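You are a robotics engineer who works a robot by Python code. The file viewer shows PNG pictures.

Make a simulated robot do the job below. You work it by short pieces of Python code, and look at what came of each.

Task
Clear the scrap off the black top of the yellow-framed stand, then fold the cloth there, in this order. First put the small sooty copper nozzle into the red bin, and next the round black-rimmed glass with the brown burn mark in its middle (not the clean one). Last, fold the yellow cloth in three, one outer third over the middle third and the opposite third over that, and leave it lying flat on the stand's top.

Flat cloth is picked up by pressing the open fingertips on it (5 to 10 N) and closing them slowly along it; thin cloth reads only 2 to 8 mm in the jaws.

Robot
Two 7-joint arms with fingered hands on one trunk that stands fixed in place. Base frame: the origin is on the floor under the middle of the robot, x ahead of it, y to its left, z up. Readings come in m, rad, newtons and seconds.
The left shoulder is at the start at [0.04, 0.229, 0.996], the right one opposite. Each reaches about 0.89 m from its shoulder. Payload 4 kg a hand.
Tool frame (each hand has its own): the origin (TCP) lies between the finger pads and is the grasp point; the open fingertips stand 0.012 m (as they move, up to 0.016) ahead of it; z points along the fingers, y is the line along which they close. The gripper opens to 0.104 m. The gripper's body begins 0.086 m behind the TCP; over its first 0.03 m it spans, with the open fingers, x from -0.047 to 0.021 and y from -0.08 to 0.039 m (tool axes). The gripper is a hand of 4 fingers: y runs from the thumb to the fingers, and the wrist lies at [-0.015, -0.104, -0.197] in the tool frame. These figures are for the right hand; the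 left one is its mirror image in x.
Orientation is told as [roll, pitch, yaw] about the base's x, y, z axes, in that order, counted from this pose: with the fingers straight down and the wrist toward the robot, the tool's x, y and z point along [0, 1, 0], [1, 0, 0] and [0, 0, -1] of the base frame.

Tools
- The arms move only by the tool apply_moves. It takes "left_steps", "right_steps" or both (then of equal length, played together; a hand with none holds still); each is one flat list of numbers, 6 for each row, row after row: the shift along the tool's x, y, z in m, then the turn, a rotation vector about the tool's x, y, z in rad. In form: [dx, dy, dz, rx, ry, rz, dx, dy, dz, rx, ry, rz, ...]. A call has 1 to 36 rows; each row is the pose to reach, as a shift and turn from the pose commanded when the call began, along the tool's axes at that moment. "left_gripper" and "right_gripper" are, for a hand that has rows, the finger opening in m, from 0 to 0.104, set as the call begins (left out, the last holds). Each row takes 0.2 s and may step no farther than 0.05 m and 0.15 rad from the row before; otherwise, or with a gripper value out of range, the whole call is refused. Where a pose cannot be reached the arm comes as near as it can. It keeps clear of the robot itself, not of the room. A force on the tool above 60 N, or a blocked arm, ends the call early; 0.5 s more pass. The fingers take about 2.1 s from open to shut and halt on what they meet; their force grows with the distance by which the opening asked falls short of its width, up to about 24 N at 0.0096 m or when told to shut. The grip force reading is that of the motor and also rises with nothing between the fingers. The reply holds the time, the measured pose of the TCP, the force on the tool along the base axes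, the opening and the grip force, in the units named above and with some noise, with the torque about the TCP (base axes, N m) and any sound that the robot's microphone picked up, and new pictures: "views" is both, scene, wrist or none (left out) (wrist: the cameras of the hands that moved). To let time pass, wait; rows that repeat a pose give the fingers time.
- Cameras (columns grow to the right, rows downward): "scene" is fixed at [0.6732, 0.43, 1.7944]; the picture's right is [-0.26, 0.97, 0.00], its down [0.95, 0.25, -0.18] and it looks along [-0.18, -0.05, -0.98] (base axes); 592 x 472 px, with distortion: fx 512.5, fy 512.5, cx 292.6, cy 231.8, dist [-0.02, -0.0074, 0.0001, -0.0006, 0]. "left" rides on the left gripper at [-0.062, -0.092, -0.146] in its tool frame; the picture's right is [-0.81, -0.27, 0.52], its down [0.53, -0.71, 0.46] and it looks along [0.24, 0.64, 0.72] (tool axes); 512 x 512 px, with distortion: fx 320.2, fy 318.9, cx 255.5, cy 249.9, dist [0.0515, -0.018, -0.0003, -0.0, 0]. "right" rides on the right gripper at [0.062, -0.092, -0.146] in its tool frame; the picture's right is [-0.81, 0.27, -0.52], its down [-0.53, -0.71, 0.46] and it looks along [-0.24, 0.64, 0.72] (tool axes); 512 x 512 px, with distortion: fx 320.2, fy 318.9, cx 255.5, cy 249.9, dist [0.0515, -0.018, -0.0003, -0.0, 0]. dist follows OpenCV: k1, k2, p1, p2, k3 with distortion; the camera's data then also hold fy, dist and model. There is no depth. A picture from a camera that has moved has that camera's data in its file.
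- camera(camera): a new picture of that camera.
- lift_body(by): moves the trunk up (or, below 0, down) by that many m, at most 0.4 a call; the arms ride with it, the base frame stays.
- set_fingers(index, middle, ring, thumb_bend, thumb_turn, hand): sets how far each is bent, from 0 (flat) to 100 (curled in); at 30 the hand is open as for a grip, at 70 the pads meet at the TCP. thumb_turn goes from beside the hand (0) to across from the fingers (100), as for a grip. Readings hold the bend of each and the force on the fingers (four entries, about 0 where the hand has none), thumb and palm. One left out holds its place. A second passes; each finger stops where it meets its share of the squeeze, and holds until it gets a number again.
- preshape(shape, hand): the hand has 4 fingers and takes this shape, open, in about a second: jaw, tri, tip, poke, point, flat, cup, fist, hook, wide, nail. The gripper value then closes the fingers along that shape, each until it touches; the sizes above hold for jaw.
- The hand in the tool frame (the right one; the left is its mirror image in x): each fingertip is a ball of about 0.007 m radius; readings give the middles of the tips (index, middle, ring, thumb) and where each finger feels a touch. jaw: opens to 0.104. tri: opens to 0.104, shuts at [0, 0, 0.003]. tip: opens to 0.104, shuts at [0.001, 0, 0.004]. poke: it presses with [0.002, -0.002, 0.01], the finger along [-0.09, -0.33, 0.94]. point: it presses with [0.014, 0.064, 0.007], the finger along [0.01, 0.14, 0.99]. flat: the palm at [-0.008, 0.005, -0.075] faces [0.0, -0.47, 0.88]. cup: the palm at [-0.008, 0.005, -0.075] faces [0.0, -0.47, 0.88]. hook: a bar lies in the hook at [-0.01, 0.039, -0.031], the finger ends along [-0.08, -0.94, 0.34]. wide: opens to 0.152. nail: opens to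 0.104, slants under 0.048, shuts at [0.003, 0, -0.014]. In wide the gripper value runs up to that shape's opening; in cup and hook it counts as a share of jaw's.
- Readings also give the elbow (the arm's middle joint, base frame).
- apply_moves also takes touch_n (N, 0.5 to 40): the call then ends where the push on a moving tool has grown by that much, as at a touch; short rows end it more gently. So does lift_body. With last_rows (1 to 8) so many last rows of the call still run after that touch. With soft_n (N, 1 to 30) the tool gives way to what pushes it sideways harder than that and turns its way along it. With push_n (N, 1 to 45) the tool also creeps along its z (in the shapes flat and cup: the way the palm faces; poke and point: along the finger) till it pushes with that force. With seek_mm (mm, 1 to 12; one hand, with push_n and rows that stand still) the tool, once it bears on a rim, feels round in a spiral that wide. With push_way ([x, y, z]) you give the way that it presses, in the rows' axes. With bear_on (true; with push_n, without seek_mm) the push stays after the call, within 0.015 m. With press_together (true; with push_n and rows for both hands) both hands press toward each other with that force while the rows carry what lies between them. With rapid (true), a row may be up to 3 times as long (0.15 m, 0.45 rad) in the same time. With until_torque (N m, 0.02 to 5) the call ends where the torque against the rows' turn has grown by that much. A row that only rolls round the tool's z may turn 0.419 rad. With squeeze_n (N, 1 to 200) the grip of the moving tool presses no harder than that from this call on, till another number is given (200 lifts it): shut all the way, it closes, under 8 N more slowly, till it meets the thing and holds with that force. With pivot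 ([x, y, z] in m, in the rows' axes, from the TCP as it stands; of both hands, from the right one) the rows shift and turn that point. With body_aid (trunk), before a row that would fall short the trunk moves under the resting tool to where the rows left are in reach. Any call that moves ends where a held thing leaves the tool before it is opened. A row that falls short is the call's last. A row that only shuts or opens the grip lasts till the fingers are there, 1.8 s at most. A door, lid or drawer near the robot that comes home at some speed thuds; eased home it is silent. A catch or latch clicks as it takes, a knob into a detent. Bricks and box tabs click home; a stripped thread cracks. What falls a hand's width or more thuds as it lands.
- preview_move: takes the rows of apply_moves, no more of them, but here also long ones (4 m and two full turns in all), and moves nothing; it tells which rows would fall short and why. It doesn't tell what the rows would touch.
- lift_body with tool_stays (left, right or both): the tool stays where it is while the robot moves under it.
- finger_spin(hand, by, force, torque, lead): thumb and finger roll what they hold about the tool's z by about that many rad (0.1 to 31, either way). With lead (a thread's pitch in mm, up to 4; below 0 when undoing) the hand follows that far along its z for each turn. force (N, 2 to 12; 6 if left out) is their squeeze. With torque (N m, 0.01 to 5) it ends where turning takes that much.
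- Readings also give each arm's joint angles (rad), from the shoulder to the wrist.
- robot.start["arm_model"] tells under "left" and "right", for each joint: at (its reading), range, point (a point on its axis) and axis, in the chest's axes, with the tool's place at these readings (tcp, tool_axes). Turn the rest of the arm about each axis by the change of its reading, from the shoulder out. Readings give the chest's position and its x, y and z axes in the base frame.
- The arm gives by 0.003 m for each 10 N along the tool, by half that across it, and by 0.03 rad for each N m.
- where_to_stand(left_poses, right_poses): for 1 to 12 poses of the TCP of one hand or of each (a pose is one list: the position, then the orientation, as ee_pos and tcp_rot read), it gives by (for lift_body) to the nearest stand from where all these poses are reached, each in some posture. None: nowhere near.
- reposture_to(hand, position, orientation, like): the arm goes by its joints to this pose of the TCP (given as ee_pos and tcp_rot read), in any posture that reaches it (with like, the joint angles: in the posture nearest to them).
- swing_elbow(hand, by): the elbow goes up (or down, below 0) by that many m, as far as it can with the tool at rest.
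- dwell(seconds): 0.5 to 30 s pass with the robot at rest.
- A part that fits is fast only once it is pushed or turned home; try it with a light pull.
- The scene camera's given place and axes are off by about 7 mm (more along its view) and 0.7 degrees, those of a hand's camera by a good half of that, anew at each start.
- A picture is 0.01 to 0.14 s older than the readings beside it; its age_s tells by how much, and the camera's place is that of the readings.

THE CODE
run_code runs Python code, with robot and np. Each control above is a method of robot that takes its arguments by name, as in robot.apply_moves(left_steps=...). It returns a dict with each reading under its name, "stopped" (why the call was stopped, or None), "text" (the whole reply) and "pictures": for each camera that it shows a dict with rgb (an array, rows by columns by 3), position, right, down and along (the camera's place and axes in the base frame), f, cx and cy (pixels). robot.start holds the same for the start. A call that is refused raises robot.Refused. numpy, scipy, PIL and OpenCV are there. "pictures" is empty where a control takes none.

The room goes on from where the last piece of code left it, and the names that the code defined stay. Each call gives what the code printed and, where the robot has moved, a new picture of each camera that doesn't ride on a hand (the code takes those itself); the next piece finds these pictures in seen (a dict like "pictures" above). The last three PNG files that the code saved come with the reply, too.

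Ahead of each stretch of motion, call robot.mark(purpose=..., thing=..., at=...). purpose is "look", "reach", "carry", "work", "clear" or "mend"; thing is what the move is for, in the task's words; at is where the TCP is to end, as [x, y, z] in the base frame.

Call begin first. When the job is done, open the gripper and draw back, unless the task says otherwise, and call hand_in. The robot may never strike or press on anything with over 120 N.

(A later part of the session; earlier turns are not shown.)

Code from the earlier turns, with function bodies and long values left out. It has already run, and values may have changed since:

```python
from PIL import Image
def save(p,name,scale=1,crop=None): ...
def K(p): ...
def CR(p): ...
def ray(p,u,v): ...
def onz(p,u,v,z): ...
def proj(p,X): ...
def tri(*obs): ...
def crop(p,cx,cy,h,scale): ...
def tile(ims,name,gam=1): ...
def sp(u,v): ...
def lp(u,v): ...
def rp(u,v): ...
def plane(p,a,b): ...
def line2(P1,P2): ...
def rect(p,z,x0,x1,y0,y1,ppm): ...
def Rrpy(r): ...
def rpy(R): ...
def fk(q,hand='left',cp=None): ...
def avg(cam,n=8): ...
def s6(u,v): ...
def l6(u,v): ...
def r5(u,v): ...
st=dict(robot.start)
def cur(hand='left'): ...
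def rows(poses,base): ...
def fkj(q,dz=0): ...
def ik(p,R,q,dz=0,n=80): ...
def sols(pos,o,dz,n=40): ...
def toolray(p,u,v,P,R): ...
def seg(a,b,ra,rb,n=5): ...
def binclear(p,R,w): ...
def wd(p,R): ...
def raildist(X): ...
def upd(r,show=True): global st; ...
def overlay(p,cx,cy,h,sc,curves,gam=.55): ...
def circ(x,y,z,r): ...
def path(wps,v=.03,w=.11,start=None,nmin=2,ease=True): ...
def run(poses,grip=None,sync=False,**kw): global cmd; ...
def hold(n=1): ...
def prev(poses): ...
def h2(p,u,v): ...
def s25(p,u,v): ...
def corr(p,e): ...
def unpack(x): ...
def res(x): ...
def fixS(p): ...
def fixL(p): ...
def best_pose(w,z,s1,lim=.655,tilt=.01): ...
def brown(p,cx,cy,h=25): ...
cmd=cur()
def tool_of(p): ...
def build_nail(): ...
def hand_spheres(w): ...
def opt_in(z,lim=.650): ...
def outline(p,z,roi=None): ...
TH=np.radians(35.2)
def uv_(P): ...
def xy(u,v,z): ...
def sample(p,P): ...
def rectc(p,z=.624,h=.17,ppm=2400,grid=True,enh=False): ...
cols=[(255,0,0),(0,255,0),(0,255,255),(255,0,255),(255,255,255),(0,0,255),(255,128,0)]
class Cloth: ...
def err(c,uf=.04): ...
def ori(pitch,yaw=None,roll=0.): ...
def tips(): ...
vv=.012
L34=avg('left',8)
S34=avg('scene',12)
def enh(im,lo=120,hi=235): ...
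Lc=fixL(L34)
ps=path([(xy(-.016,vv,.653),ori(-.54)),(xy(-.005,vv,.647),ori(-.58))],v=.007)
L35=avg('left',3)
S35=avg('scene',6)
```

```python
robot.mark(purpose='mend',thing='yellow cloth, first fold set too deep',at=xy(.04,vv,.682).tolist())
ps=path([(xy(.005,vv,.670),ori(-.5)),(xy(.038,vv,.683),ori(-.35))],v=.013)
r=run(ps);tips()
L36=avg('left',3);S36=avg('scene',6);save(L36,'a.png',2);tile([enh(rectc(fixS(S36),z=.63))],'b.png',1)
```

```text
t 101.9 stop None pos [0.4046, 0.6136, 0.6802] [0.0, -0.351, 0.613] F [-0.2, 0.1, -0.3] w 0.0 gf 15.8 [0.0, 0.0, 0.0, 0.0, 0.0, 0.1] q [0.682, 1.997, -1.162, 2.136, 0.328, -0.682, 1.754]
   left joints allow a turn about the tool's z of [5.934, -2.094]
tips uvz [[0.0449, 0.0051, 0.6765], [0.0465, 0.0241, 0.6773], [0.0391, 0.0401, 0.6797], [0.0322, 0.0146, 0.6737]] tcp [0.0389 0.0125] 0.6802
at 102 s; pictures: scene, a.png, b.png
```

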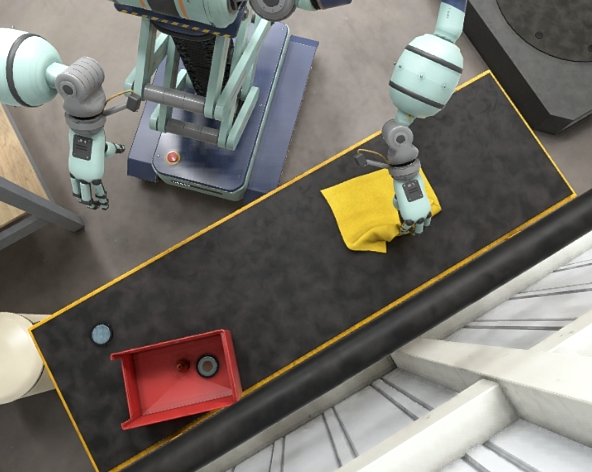

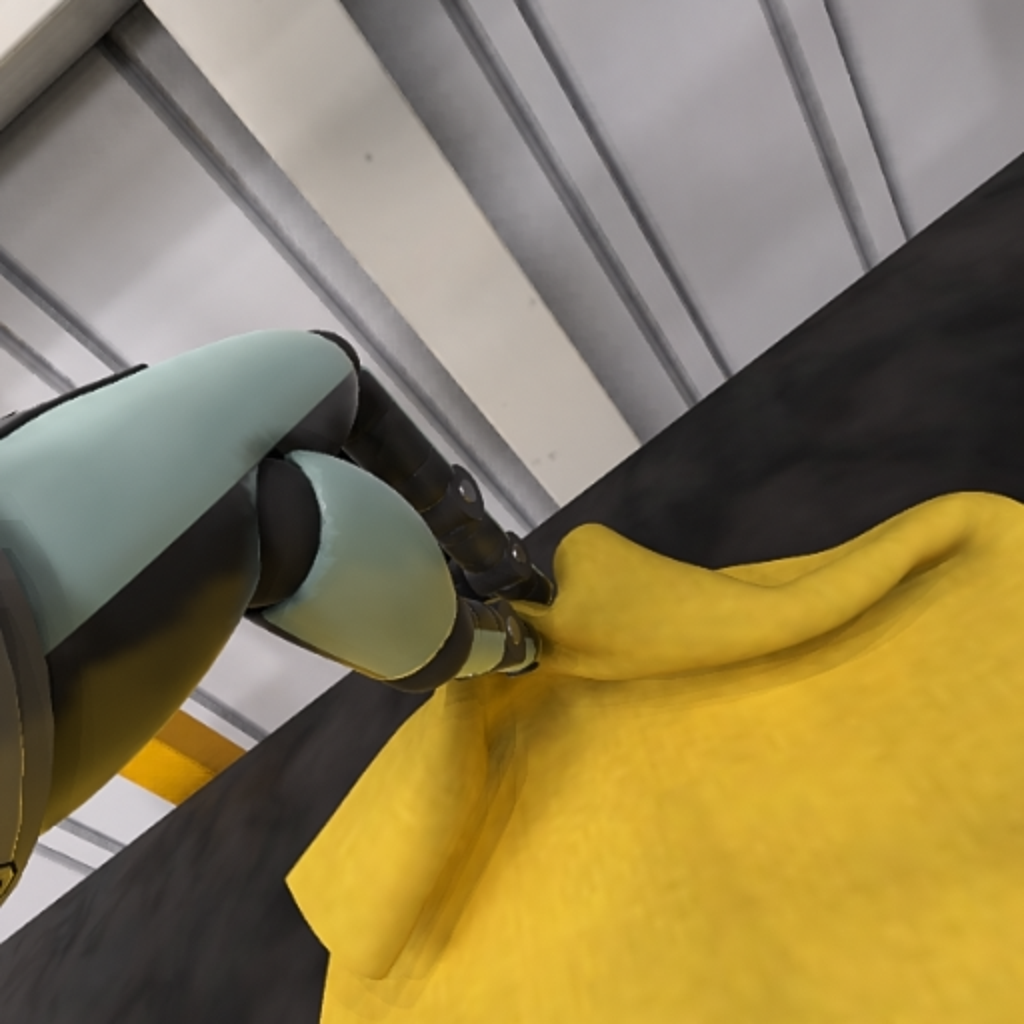

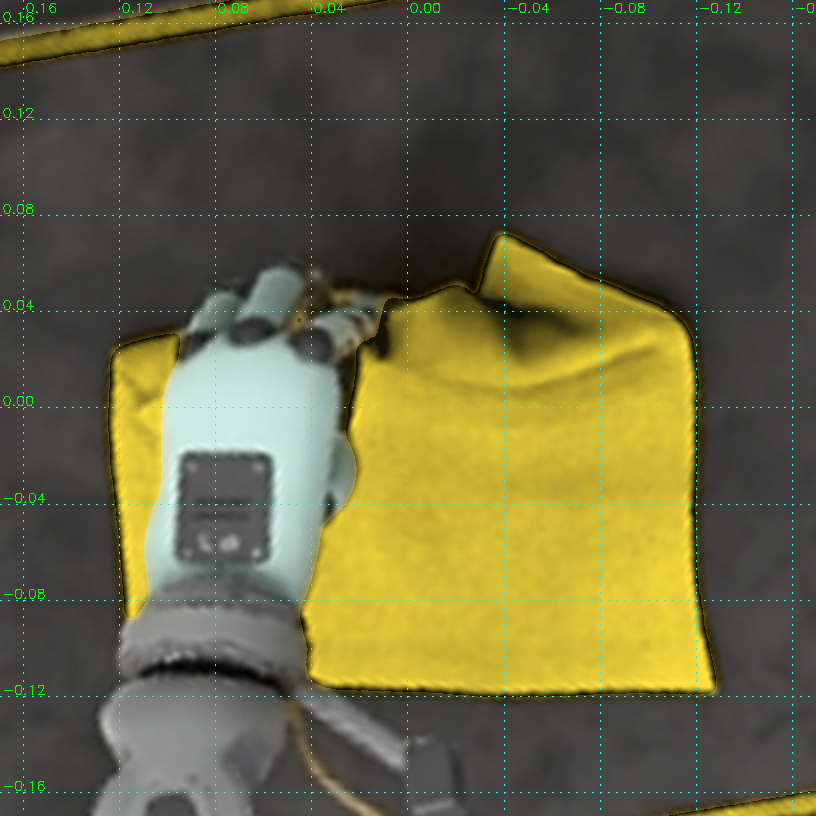

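```python
robot.mark(purpose='mend',thing='yellow cloth, first fold set too deep',at=xy(.088,vv,.662).tolist())
ps=path([(xy(.066,vv,.679),ori(-.22)),(xy(.088,vv,.662),ori(-.1))],v=.013)
r=run(ps);tips()
L37=avg('left',3);S37=avg('scene',6);save(L37,'a.png',2);tile([enh(rectc(fixS(S37),z=.63))],'b.png',1)
```

```text
t 103.7 stop None pos [0.4433, 0.6422, 0.6584] [0.001, -0.095, 0.617] F [-0.6, 0.6, 0.3] w 0.0 gf 15.6 [0.0, 0.1, 0.0, 0.0, 0.1, 0.1] q [0.382, 1.854, -0.771, 1.808, 1.009, -0.656, 1.148]
   left joints allow a turn about the tool's z of [0.175, -2.618]
tips uvz [[0.0919, 0.0061, 0.6533], [0.0927, 0.0241, 0.6538], [0.087, 0.0411, 0.6579], [0.0789, 0.0156, 0.6538]] tcp [0.087  0.0135] 0.6584
at 104 s; pictures: scene, a.png, b.png
```

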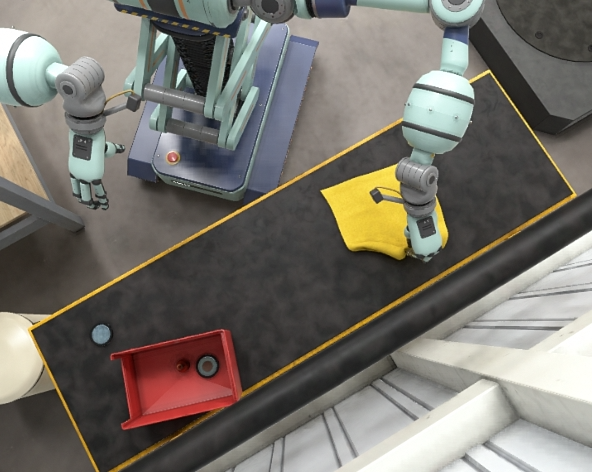

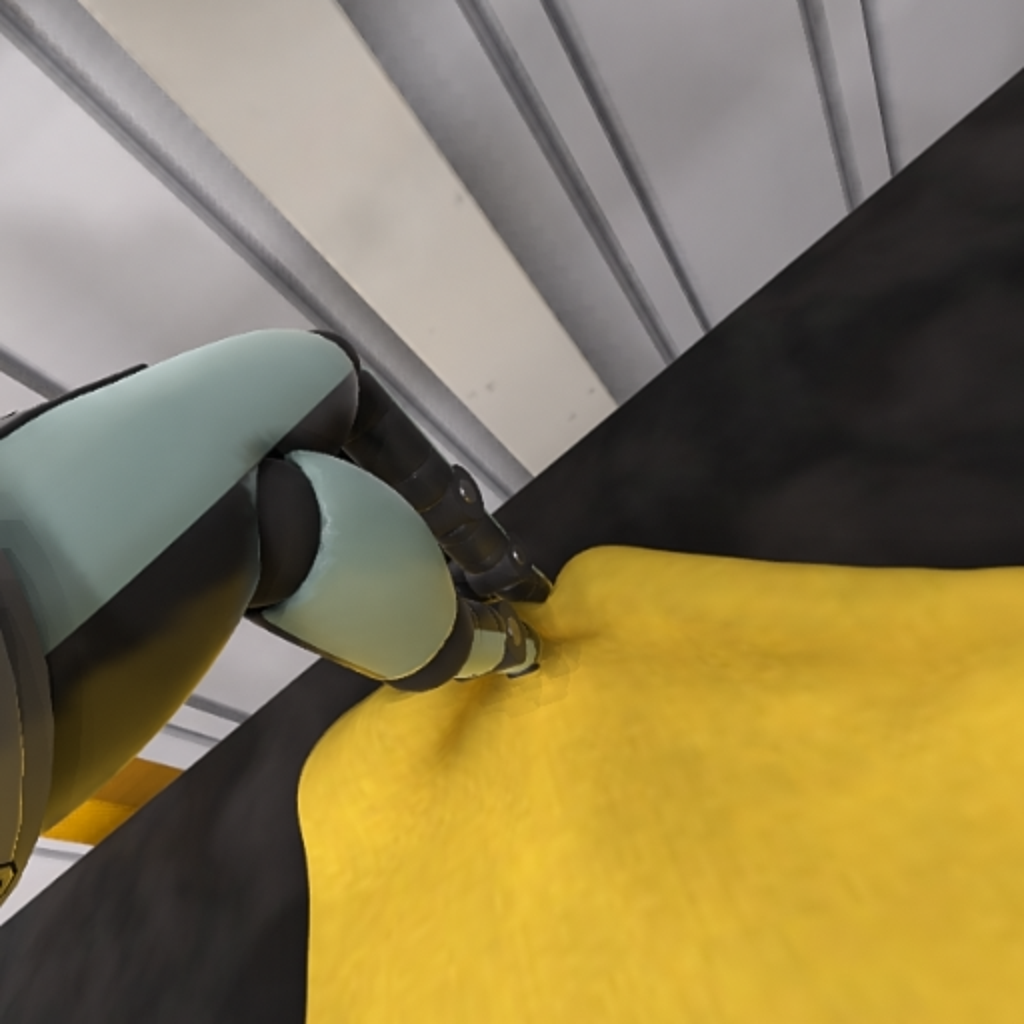

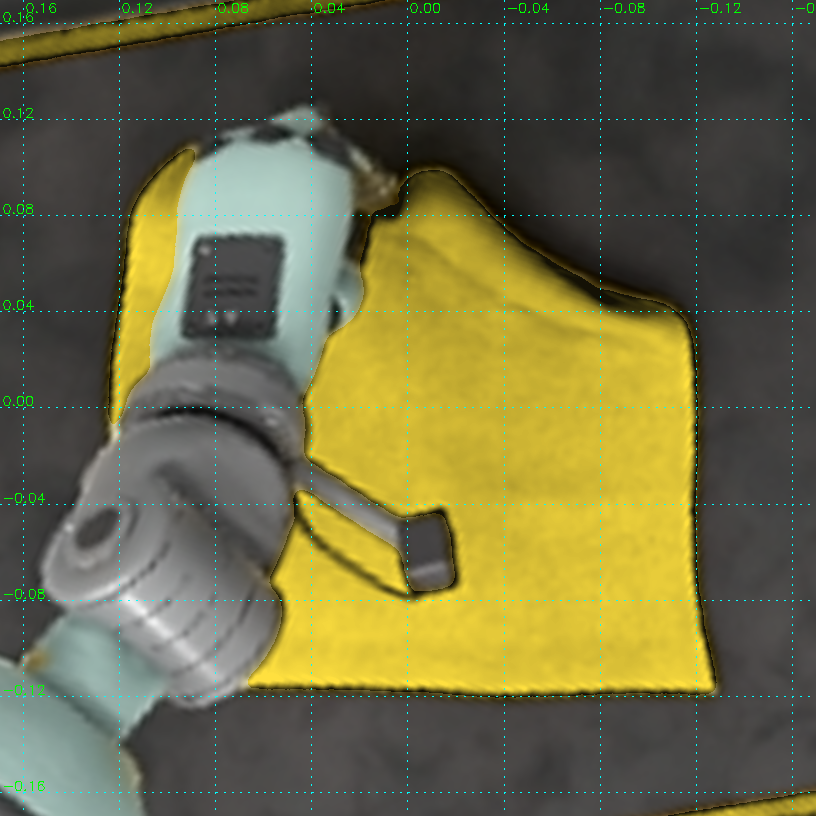

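```python
robot.mark(purpose='work',thing='yellow cloth, far third over the middle',at=xy(-.007,vv,.646).tolist())
ps=path([(xy(.068,vv,.678),ori(-.22)),(xy(.038,vv,.684),ori(-.38)),(xy(.007,vv,.671),ori(-.54)),(xy(-.007,vv,.648),ori(-.62))],v=.018)
r=run(ps);tips()
L38=avg('left',3);S38=avg('scene',6);save(L38,'a.png',2);tile([enh(rectc(fixS(S38),z=.63))],'b.png',1)
```

```text
t 106.0 stop None pos [0.3675, 0.5883, 0.6431] [0.002, -0.62, 0.614] F [-0.5, -0.9, -0.8] w 0.0 gf 16.0 [0.0, 0.0, 0.0, 0.1, 0.0, 0.0] q [0.805, 1.958, -1.588, 2.292, -0.428, -1.005, 2.258]
   left joints allow a turn about the tool's z of [0.873, -1.396]
tips uvz [[0.0008, 0.0058, 0.6412], [0.0019, 0.0245, 0.6425], [-0.0057, 0.0408, 0.6427], [-0.01, 0.0147, 0.6352]] tcp [-0.006   0.0132] 0.6431
at 106 s; pictures: scene, a.png, b.png
```

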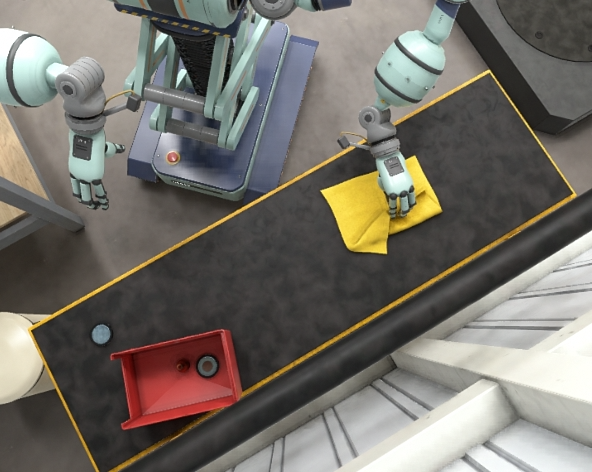

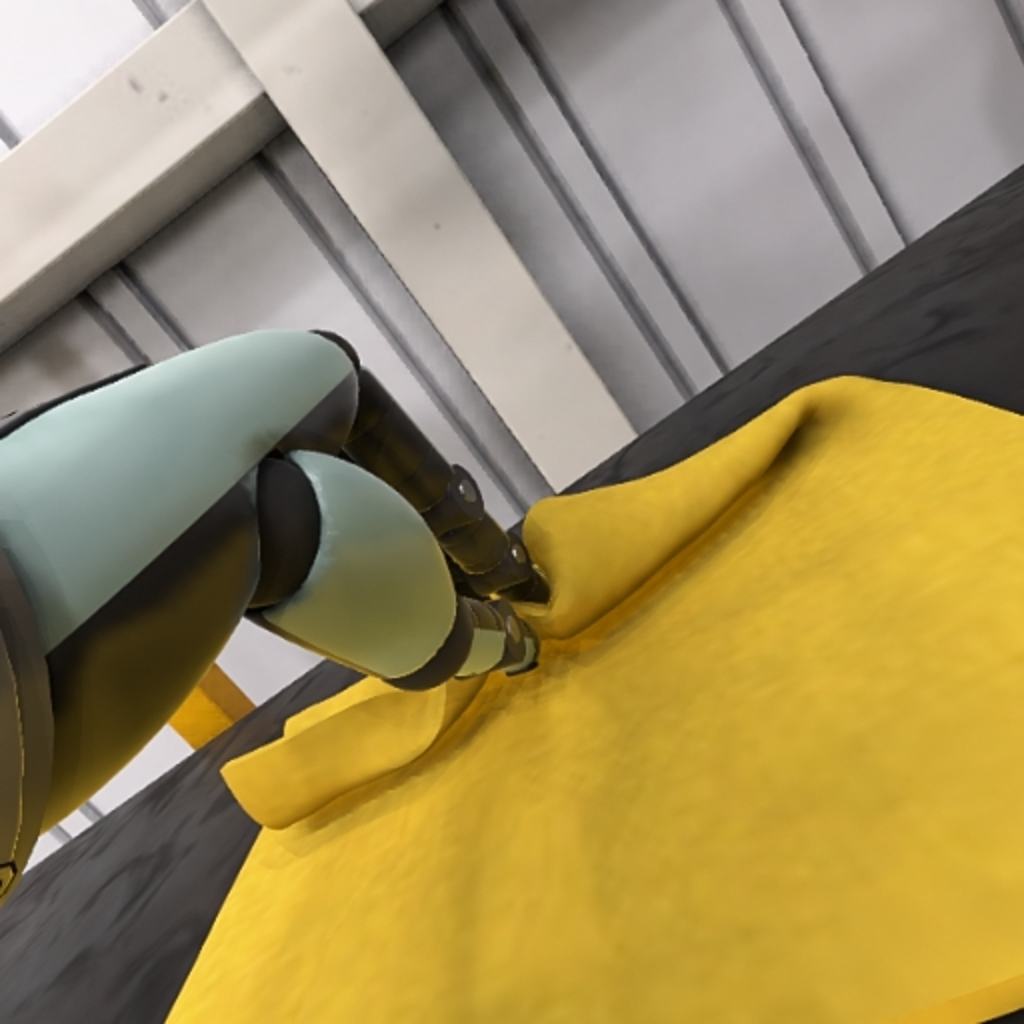

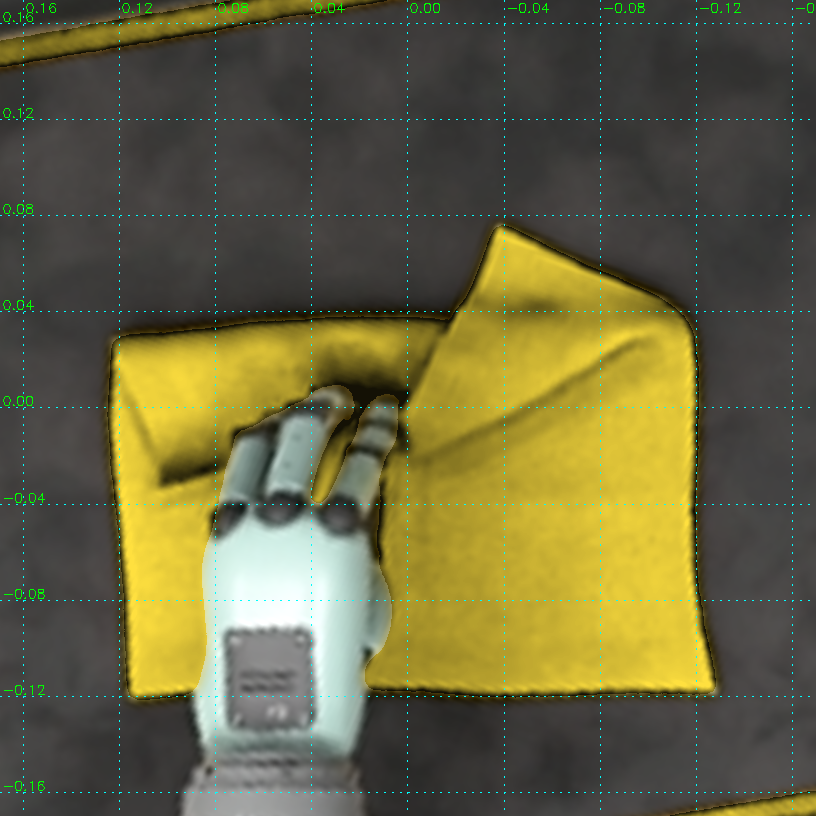

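```python
robot.mark(purpose='clear',thing='yellow cloth, far edge',at=xy(-.03,0,.70).tolist())
seq=[(-.007,vv,.650,-.60),(-.007,vv,.653,-.54),(-.012,vv,.654,-.46),(-.022,vv,.653,-.36),(-.036,vv,.651,-.26),(-.050,vv,.651,-.18),(-.058,vv,.660,-.14),(-.056,.009,.677,-.14),(-.045,.003,.692,-.14),(-.035,-.002,.698,-.14)]
r=run([(xy(u,v,z),Rrpy(ori(p))) for u,v,z,p in seq],grip=.032,squeeze_n=200);tips()
L39=avg('left',4);S39=avg('scene',8);save(L39,'a.png',2);tile([enh(rectc(fixS(S39),z=.63))],'b.png',1)
```

```text
t 108.5 stop None pos [0.3526, 0.5605, 0.6943] [0.004, -0.141, 0.614] F [0.0, 0.5, 0.6] w 0.0336 gf 0.0 [0.0, 0.1, 0.0, 0.0, 0.0, 0.1] q [0.49, 2.201, -0.991, 2.299, 0.681, -0.63, 1.655]
   left joints allow a turn about the tool's z of [6.283, -1.396]
tips uvz [[-0.0113, -0.0073, 0.6928], [-0.0106, 0.01, 0.6937], [-0.0117, 0.0257, 0.6961], [-0.0576, -0.0009, 0.6882]] tcp [-0.0342 -0.001 ] 0.6943
at 108 s; pictures: scene, a.png, b.png
```

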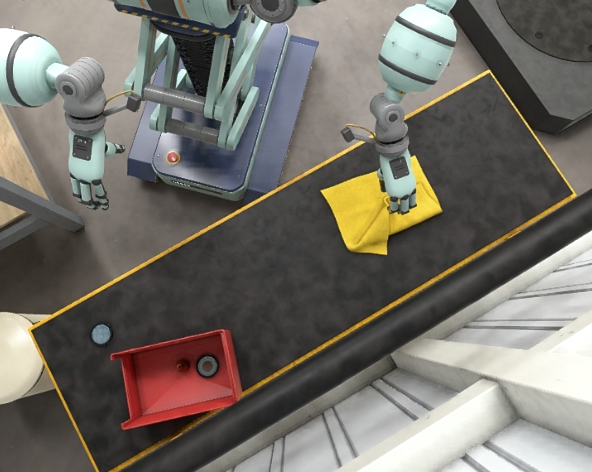

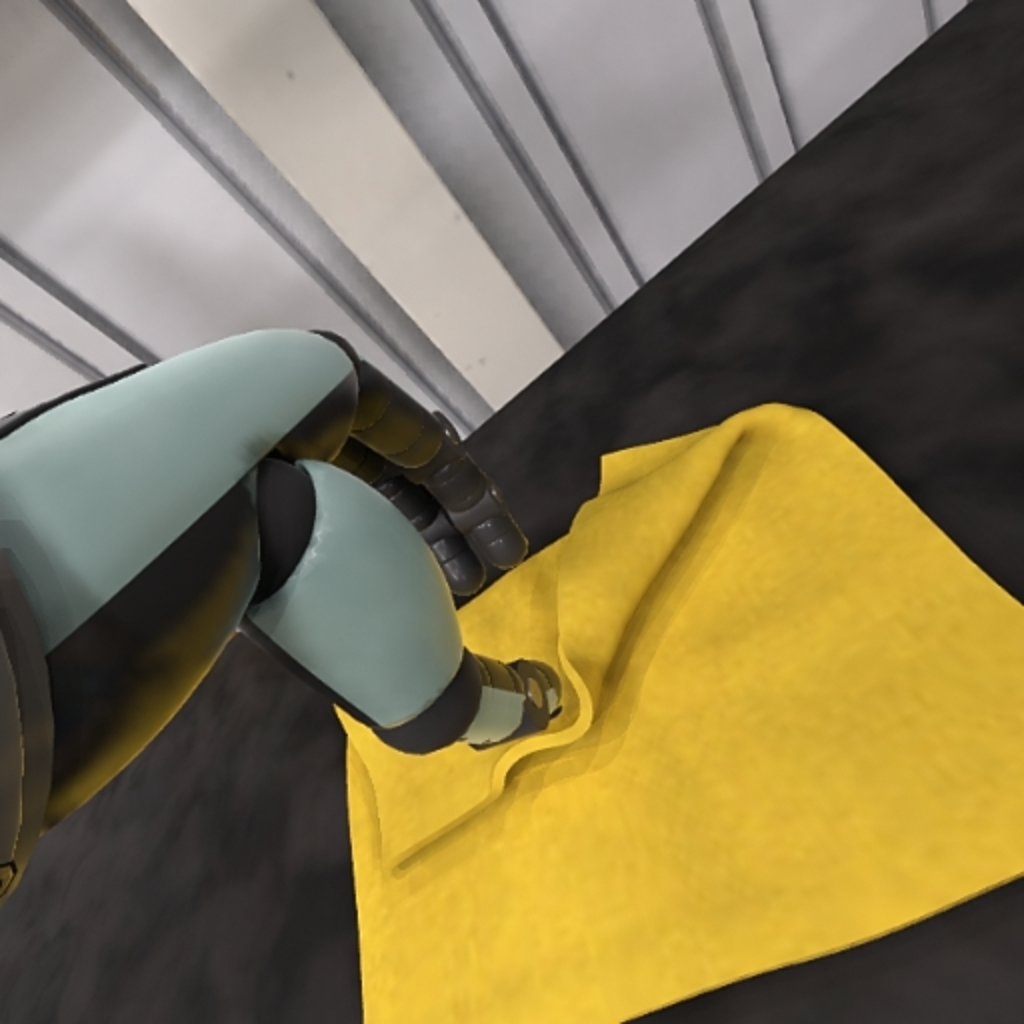

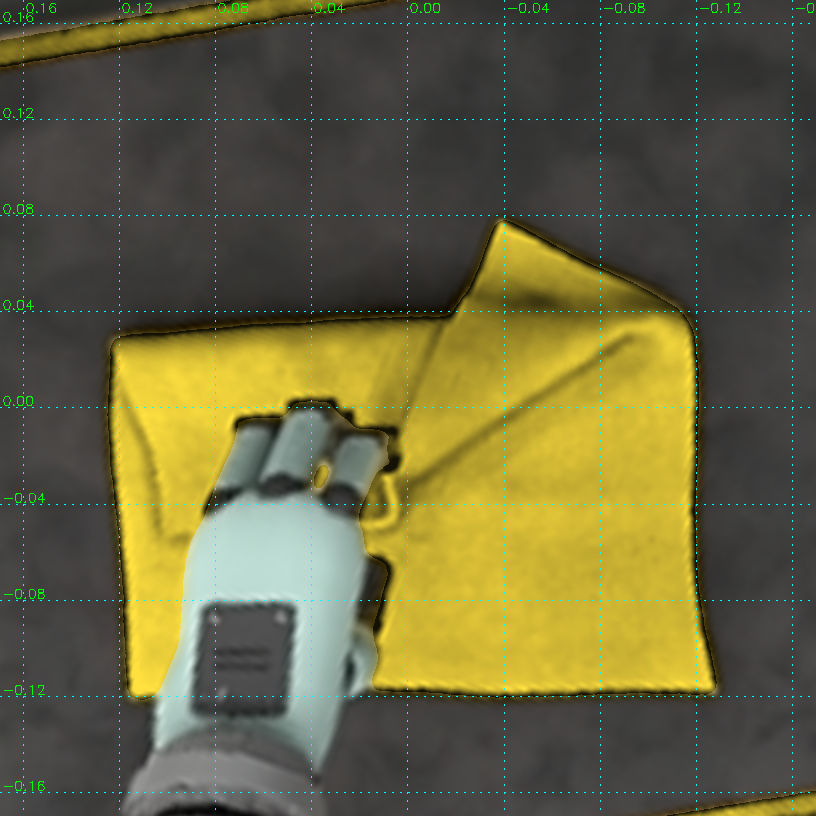

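```python
Lc=fixL(L39);Sc=fixS(S39)
def sc_uv(p,u,v,z=.63): return proj(p,xy(u,v,z))[0]
def T3(*o):
    X,e=tri(*o);return np.r_[uv_(X),X[2]].round(4),e.round(4)
print('B',T3((Lc,601/2-.5,454/2-.5),(Sc,*sc_uv(Sc,.0785,-.0385))))
print('B earlier',T3((Lc,601/2-.5,454/2-.5),(fixL(L34),634/2-.5,451/2-.5)))
print('A',T3((Lc,394/2-.5,868/2-.5),(Sc,*sc_uv(Sc,-.055,.101))))
cv=[]
for (u,v),col in zip([(601,454),(600,490),(660,441),(720,426),(770,403),(578,510)],cols):
    X=np.array([onz(Lc,u/2-.5,v/2-.5,z) for z in (.624,.629,.634,.639,.644)]);cv.append((X,col))
    for x in X: cv.append((circ(x[0],x[1],x[2],.0004),col))
tile([overlay(Sc,370,238,26,18,cv,1)],'a.png');tile([enh(crop(L39,335,260,85,6))],'b.png')
```

```text
B (array([ 0.0783, -0.037 ,  0.6269]), array([0.0009, 0.0009]))
B earlier (array([ 0.0839, -0.0366,  0.622 ]), array([0.0012, 0.0012]))
A (array([-0.0541,  0.0995,  0.6314]), array([0.0011, 0.0011]))
at 108 s; pictures: a.png, b.png
```

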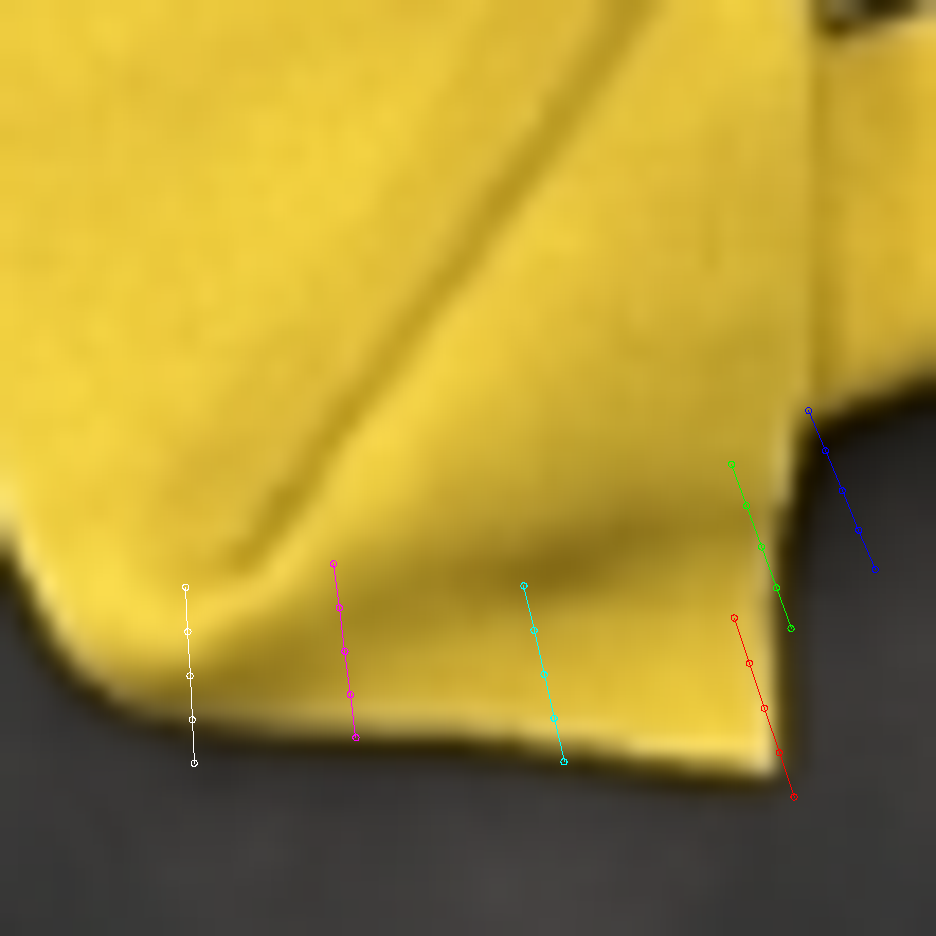

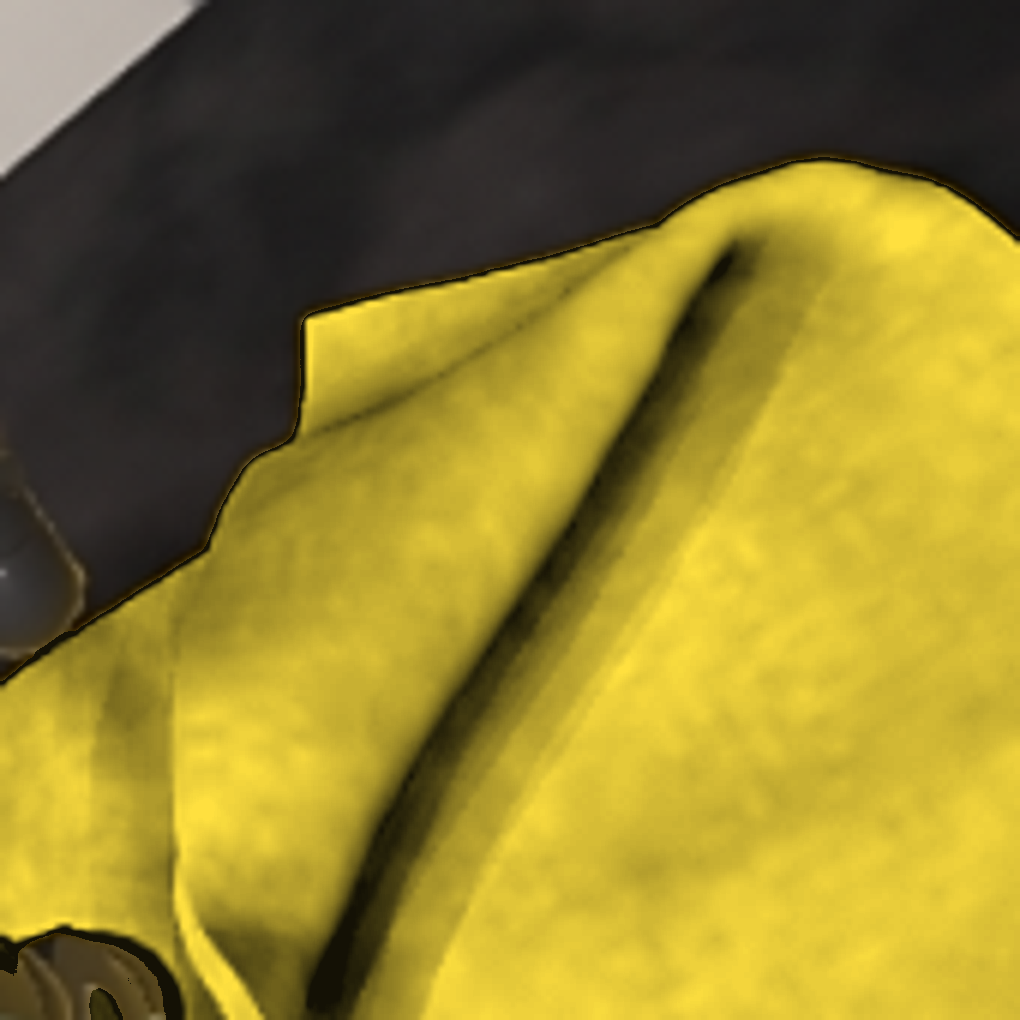

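```python
yb=TH+np.radians(20);ob=ori(.11,yb);Db=np.array([np.cos(yb),np.sin(yb),0])
robot.mark(purpose='reach',thing='yellow cloth, trailing right corner of the far third',at=xy(.062,-.040,.636).tolist())
ps=path([(xy(.035,-.03,.685),ori(.04,TH+.25)),(xy(.062,-.0403,.662),ob)],v=.022);prev(ps)
r=run(ps);tips()
L40=avg('left',4);Lc=fixL(L40)
P,R=cur();T=P+np.array(st['left_fingertips'])@R.T
cv=[(circ(t[0],t[1],.625,.007),(0,255,0)) for t in T]
tile([overlay(Lc,270,320,100,5,cv,1.2)],'a.png')
```

```text
every row is in reach

t 110.9 stop None pos [0.4546, 0.5848, 0.6586] [0.008, 0.108, 0.963] F [0.0, -0.1, -0.2] w 0.0336 gf 0.0 [0.1, 0.0, 0.1, 0.1, 0.1, 0.0] q [-0.199, 1.859, -0.113, 1.819, 1.197, -1.052, 1.442]
   left joints allow a turn about the tool's z of [2.443, -1.92]
tips uvz [[0.0859, -0.0384, 0.6515], [0.0808, -0.0219, 0.6522], [0.0749, -0.0072, 0.6549], [0.0404, -0.0481, 0.6584]] tcp [ 0.0631 -0.0399] 0.6586
at 111 s; pictures: scene, a.png
```

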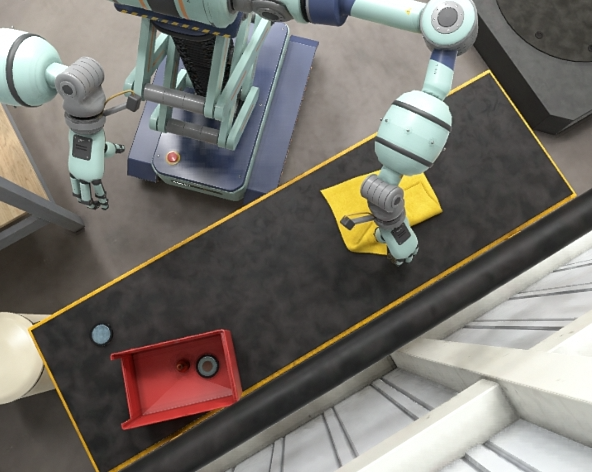

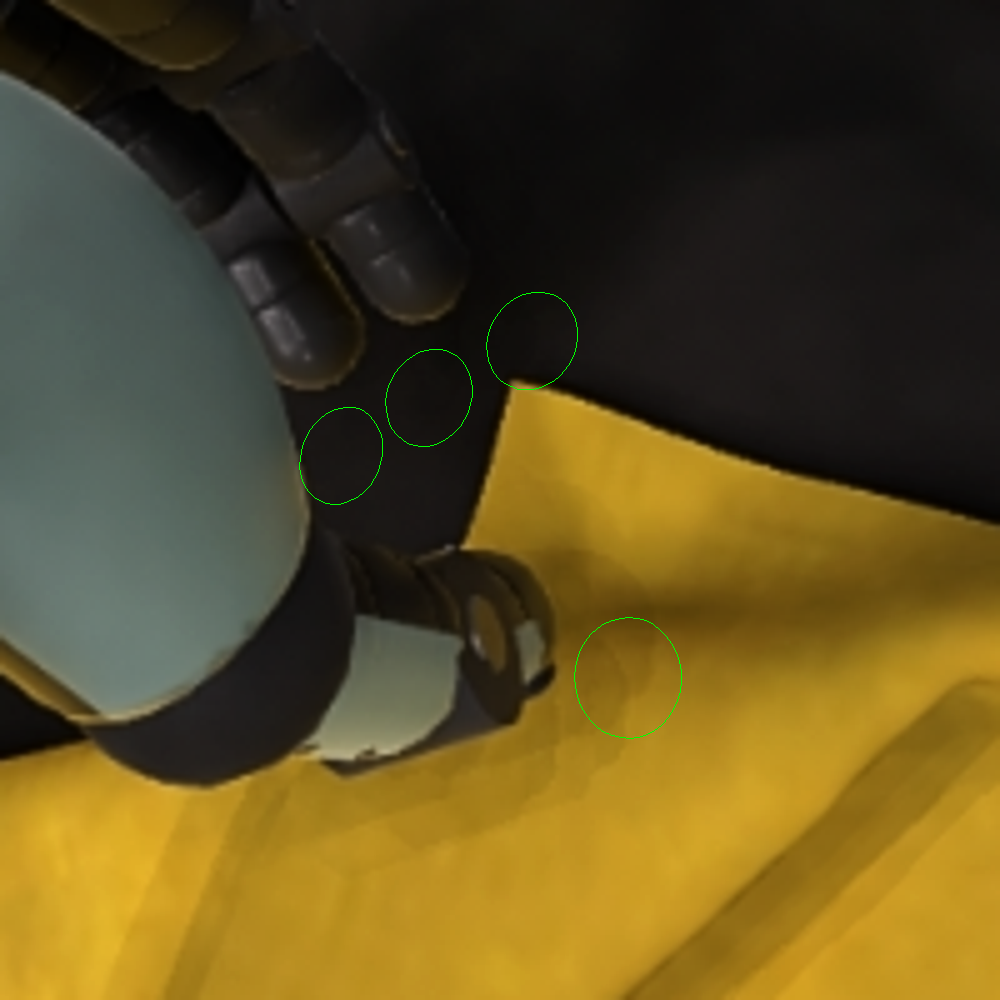

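```python
pb=xy(.064,-.0398,.635)
r=run([(pb+[0,0,z],Rrpy(ob)) for z in (.021,.016,.011,.007,.004,.001,-.002,-.005,-.008)],touch_n=4);tips()
L41=avg('left',3);tile([crop(L41,260,310,100,5)],'a.png',1.1)
```

```text
t 113.0 stop stopped in row 8 (left hand): the force on the tool changed by as much as was asked; the commanded pose now lies on the row's line, as far along as the tool got pos [0.4569, 0.5859, 0.6341] [0.008, 0.108, 0.964] F [1.1, 1.1, 1.3] w 0.03 gf 0.2 [0.4, 0.1, 0.0, 0.0, 0.1, 0.0] q [-0.316, 1.854, -0.061, 1.799, 1.159, -1.005, 1.484]
   left_touch [[-0.0102, 0.0247, 0.0118], None, None, None]
   left joints allow a turn about the tool's z of [2.443, -1.745]
   stopped in row 8 (left hand) the force on the tool changed by as much as was asked; the commanded pose now lies on the row's line, as far along as the tool got
tips uvz [[0.0884, -0.0388, 0.627], [0.0833, -0.0223, 0.6277], [0.0774, -0.0076, 0.6304], [0.0438, -0.0487, 0.6339]] tcp [ 0.0657 -0.0403] 0.6341
at 113 s; pictures: scene, a.png
```

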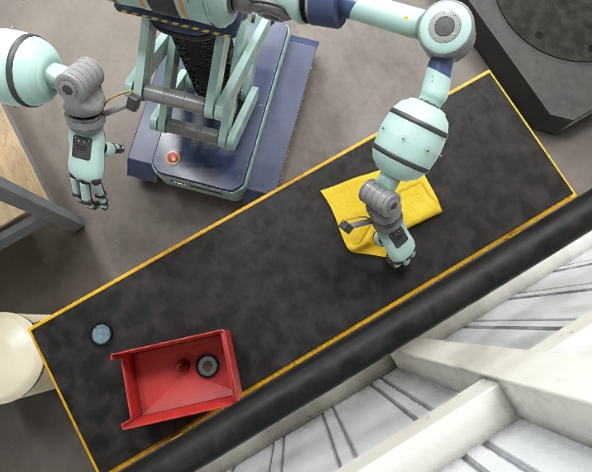

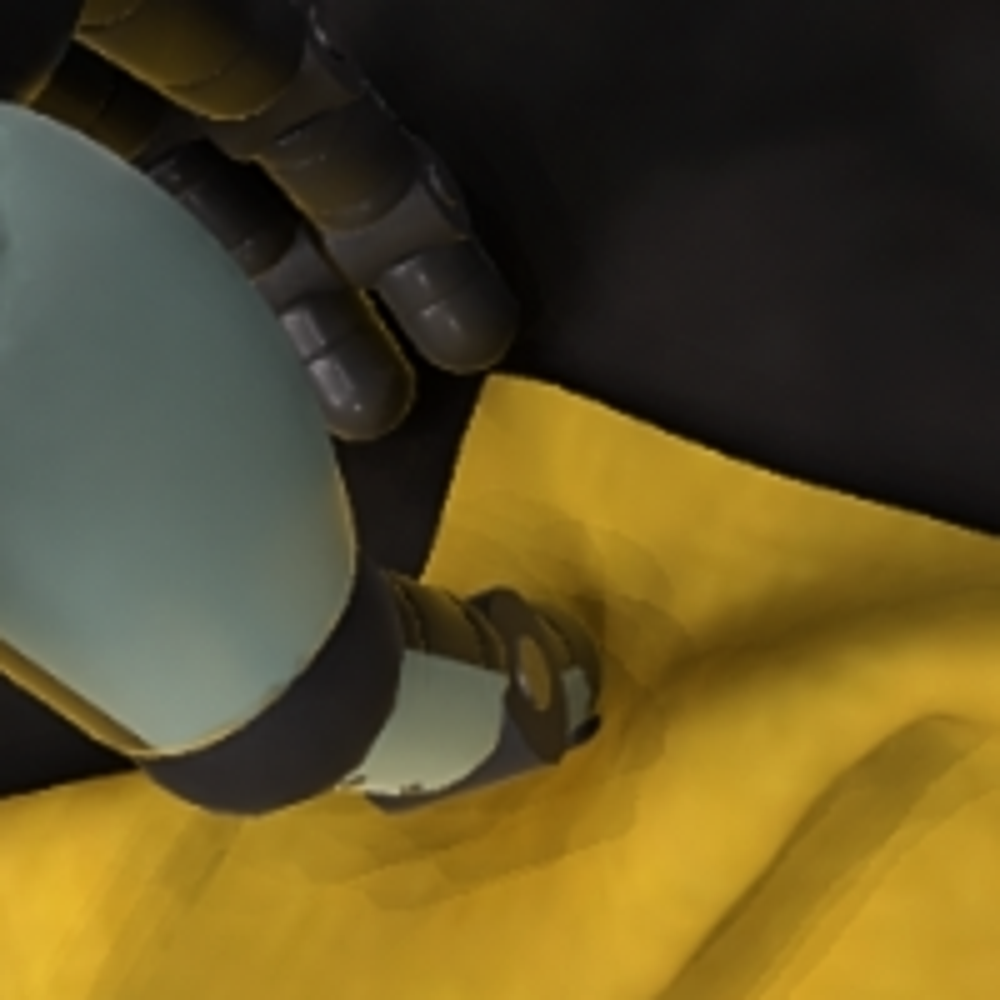

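```python
c0=cmd[0].copy();Rg=Rrpy(ori(.055,yb))
r=run([(c0,Rg)]*3,push_n=5,sync=True);tips()
c0,Rg=cmd
r=run([(c0-Db*min(.017,.0025*k),Rg) for k in range(1,11)],grip=0,squeeze_n=16,push_n=5,sync=True);tips()
L42=avg('left',3);S42=avg('scene',4);tile([crop(L42,260,310,70,7)],'a.png',1.1);save(L42,'b.png',2)
```

```text
t 114.1 stop None pos [0.456, 0.5852, 0.634] [-0.005, 0.061, 0.96] F [-0.8, 2.0, 4.8] w 0.0321 gf 0.1 [0.1, 0.0, 0.0, 0.0, 0.0, 0.1] q [-0.264, 1.838, -0.115, 1.84, 1.073, -1.004, 1.546]
   left_mean force [0.32, 0.64, 4.04]
   right_mean force [-0.23, 0.12, 0.08]
   left joints allow a turn about the tool's z of [0.698, -1.92]
tips uvz [[0.0876, -0.0389, 0.628], [0.0825, -0.0223, 0.6285], [0.0765, -0.0077, 0.631], [0.0417, -0.049, 0.6326]] tcp [ 0.0645 -0.0404] 0.634
t 116.6 stop None pos [0.4465, 0.5711, 0.6356] [-0.005, 0.055, 0.959] F [1.0, 1.9, 4.5] w 0.0 gf 16.1 [0.1, 0.0, 0.0, 0.0, 0.0, 0.1] q [-0.199, 1.847, -0.178, 1.904, 1.047, -1.025, 1.597]
   left_mean force [1.71, 2.59, 5.18]
   right_mean force [-0.08, -0.1, -0.19]
   left joints allow a turn about the tool's z of [0.698, -2.094]
tips uvz [[0.0531, -0.0565, 0.6314], [0.0459, -0.034, 0.6317], [0.0395, -0.0215, 0.6356], [0.0404, -0.0484, 0.6333]] tcp [ 0.0486 -0.0464] 0.6356
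at 117 s; pictures: scene, a.png, b.png
```

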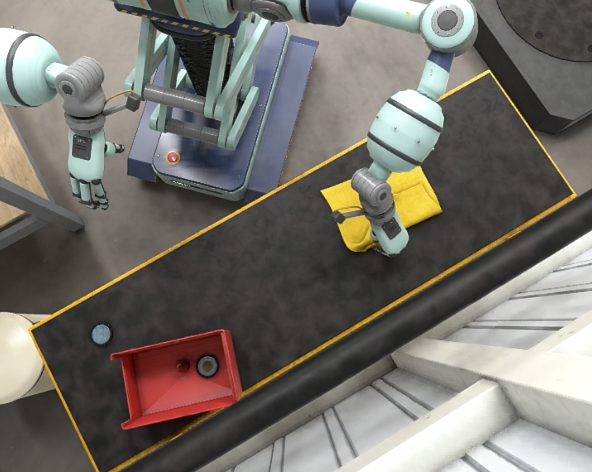

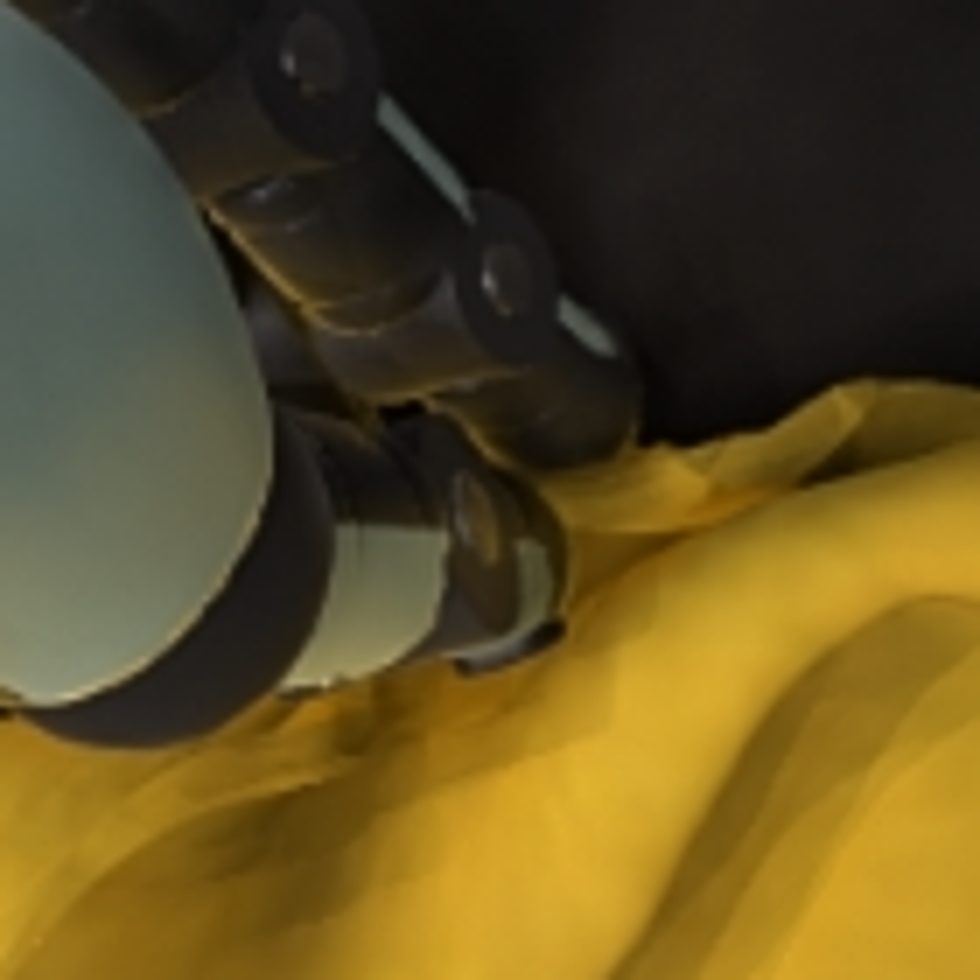

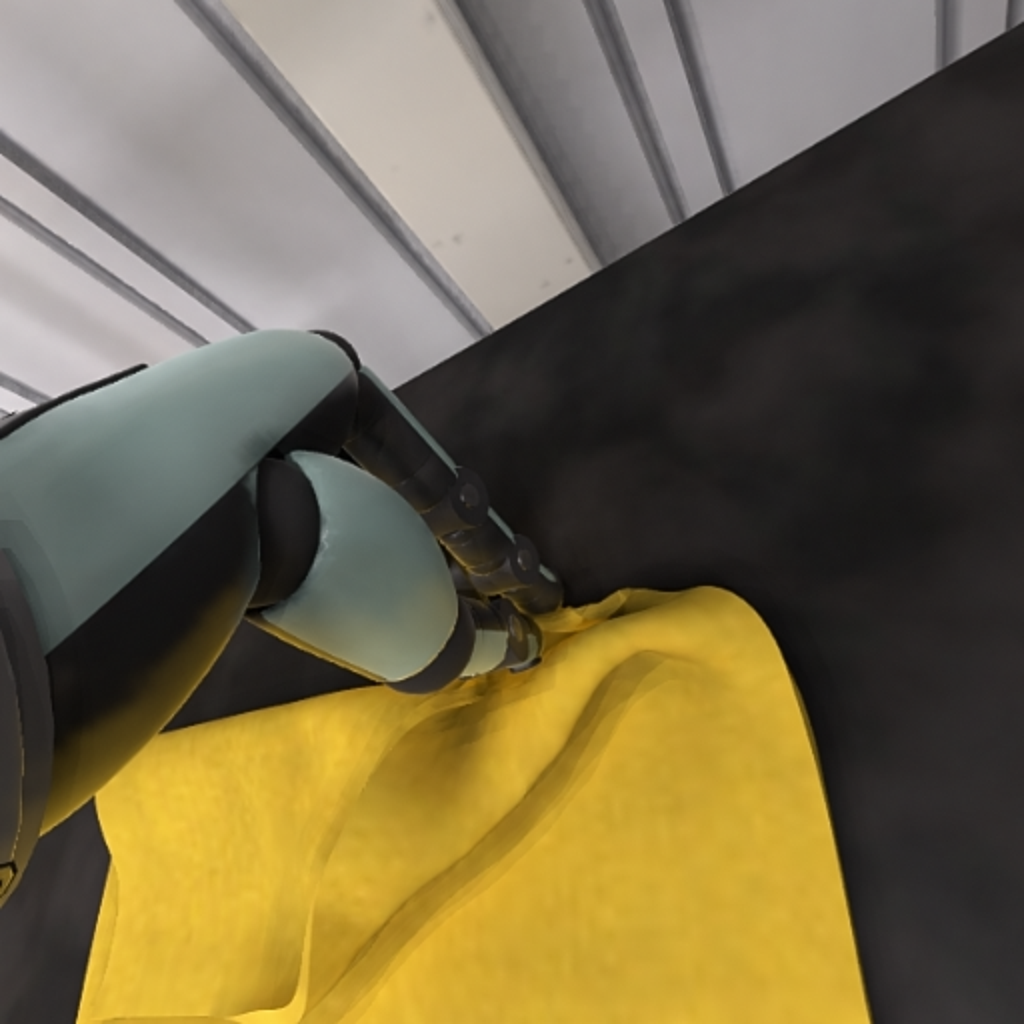

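```python
robot.mark(purpose='work',thing='yellow cloth, right corner of the far third',at=xy(-.018,-.10,.648).tolist())
ps=path([(xy(.048,-.049,.656),ori(0,yb+.03)),(xy(.035,-.060,.674),ori(-.12,yb+.1)),(xy(.014,-.076,.680),ori(-.26,yb+.2))],v=.012)
prev(ps+[(xy(-.018,-.10,.648),Rrpy(ori(-.5,yb+.4)))])
r=run(ps);tips()
L43=avg('left',3);S43=avg('scene',6);save(L43,'a.png',2);tile([enh(rectc(fixS(S43),z=.63))],'b.png',1)
```

```text
every row is in reach

t 118.9 stop None pos [0.438, 0.5266, 0.6767] [0.003, -0.26, 1.161] F [0.3, 0.3, 0.7] w 0.0 gf 16.3 [0.0, 0.0, 0.0, 0.0, 0.0, 0.1] q [-0.424, 1.958, 0.058, 2.196, 0.778, -1.457, 2.159]
   left joints allow a turn about the tool's z of [6.283, -1.222]
tips uvz [[0.0235, -0.0862, 0.6729], [0.0121, -0.0672, 0.672], [0.002, -0.0553, 0.6768], [0.0093, -0.0809, 0.6719]] tcp [ 0.016  -0.0779] 0.6767
at 119 s; pictures: scene, a.png, b.png
```

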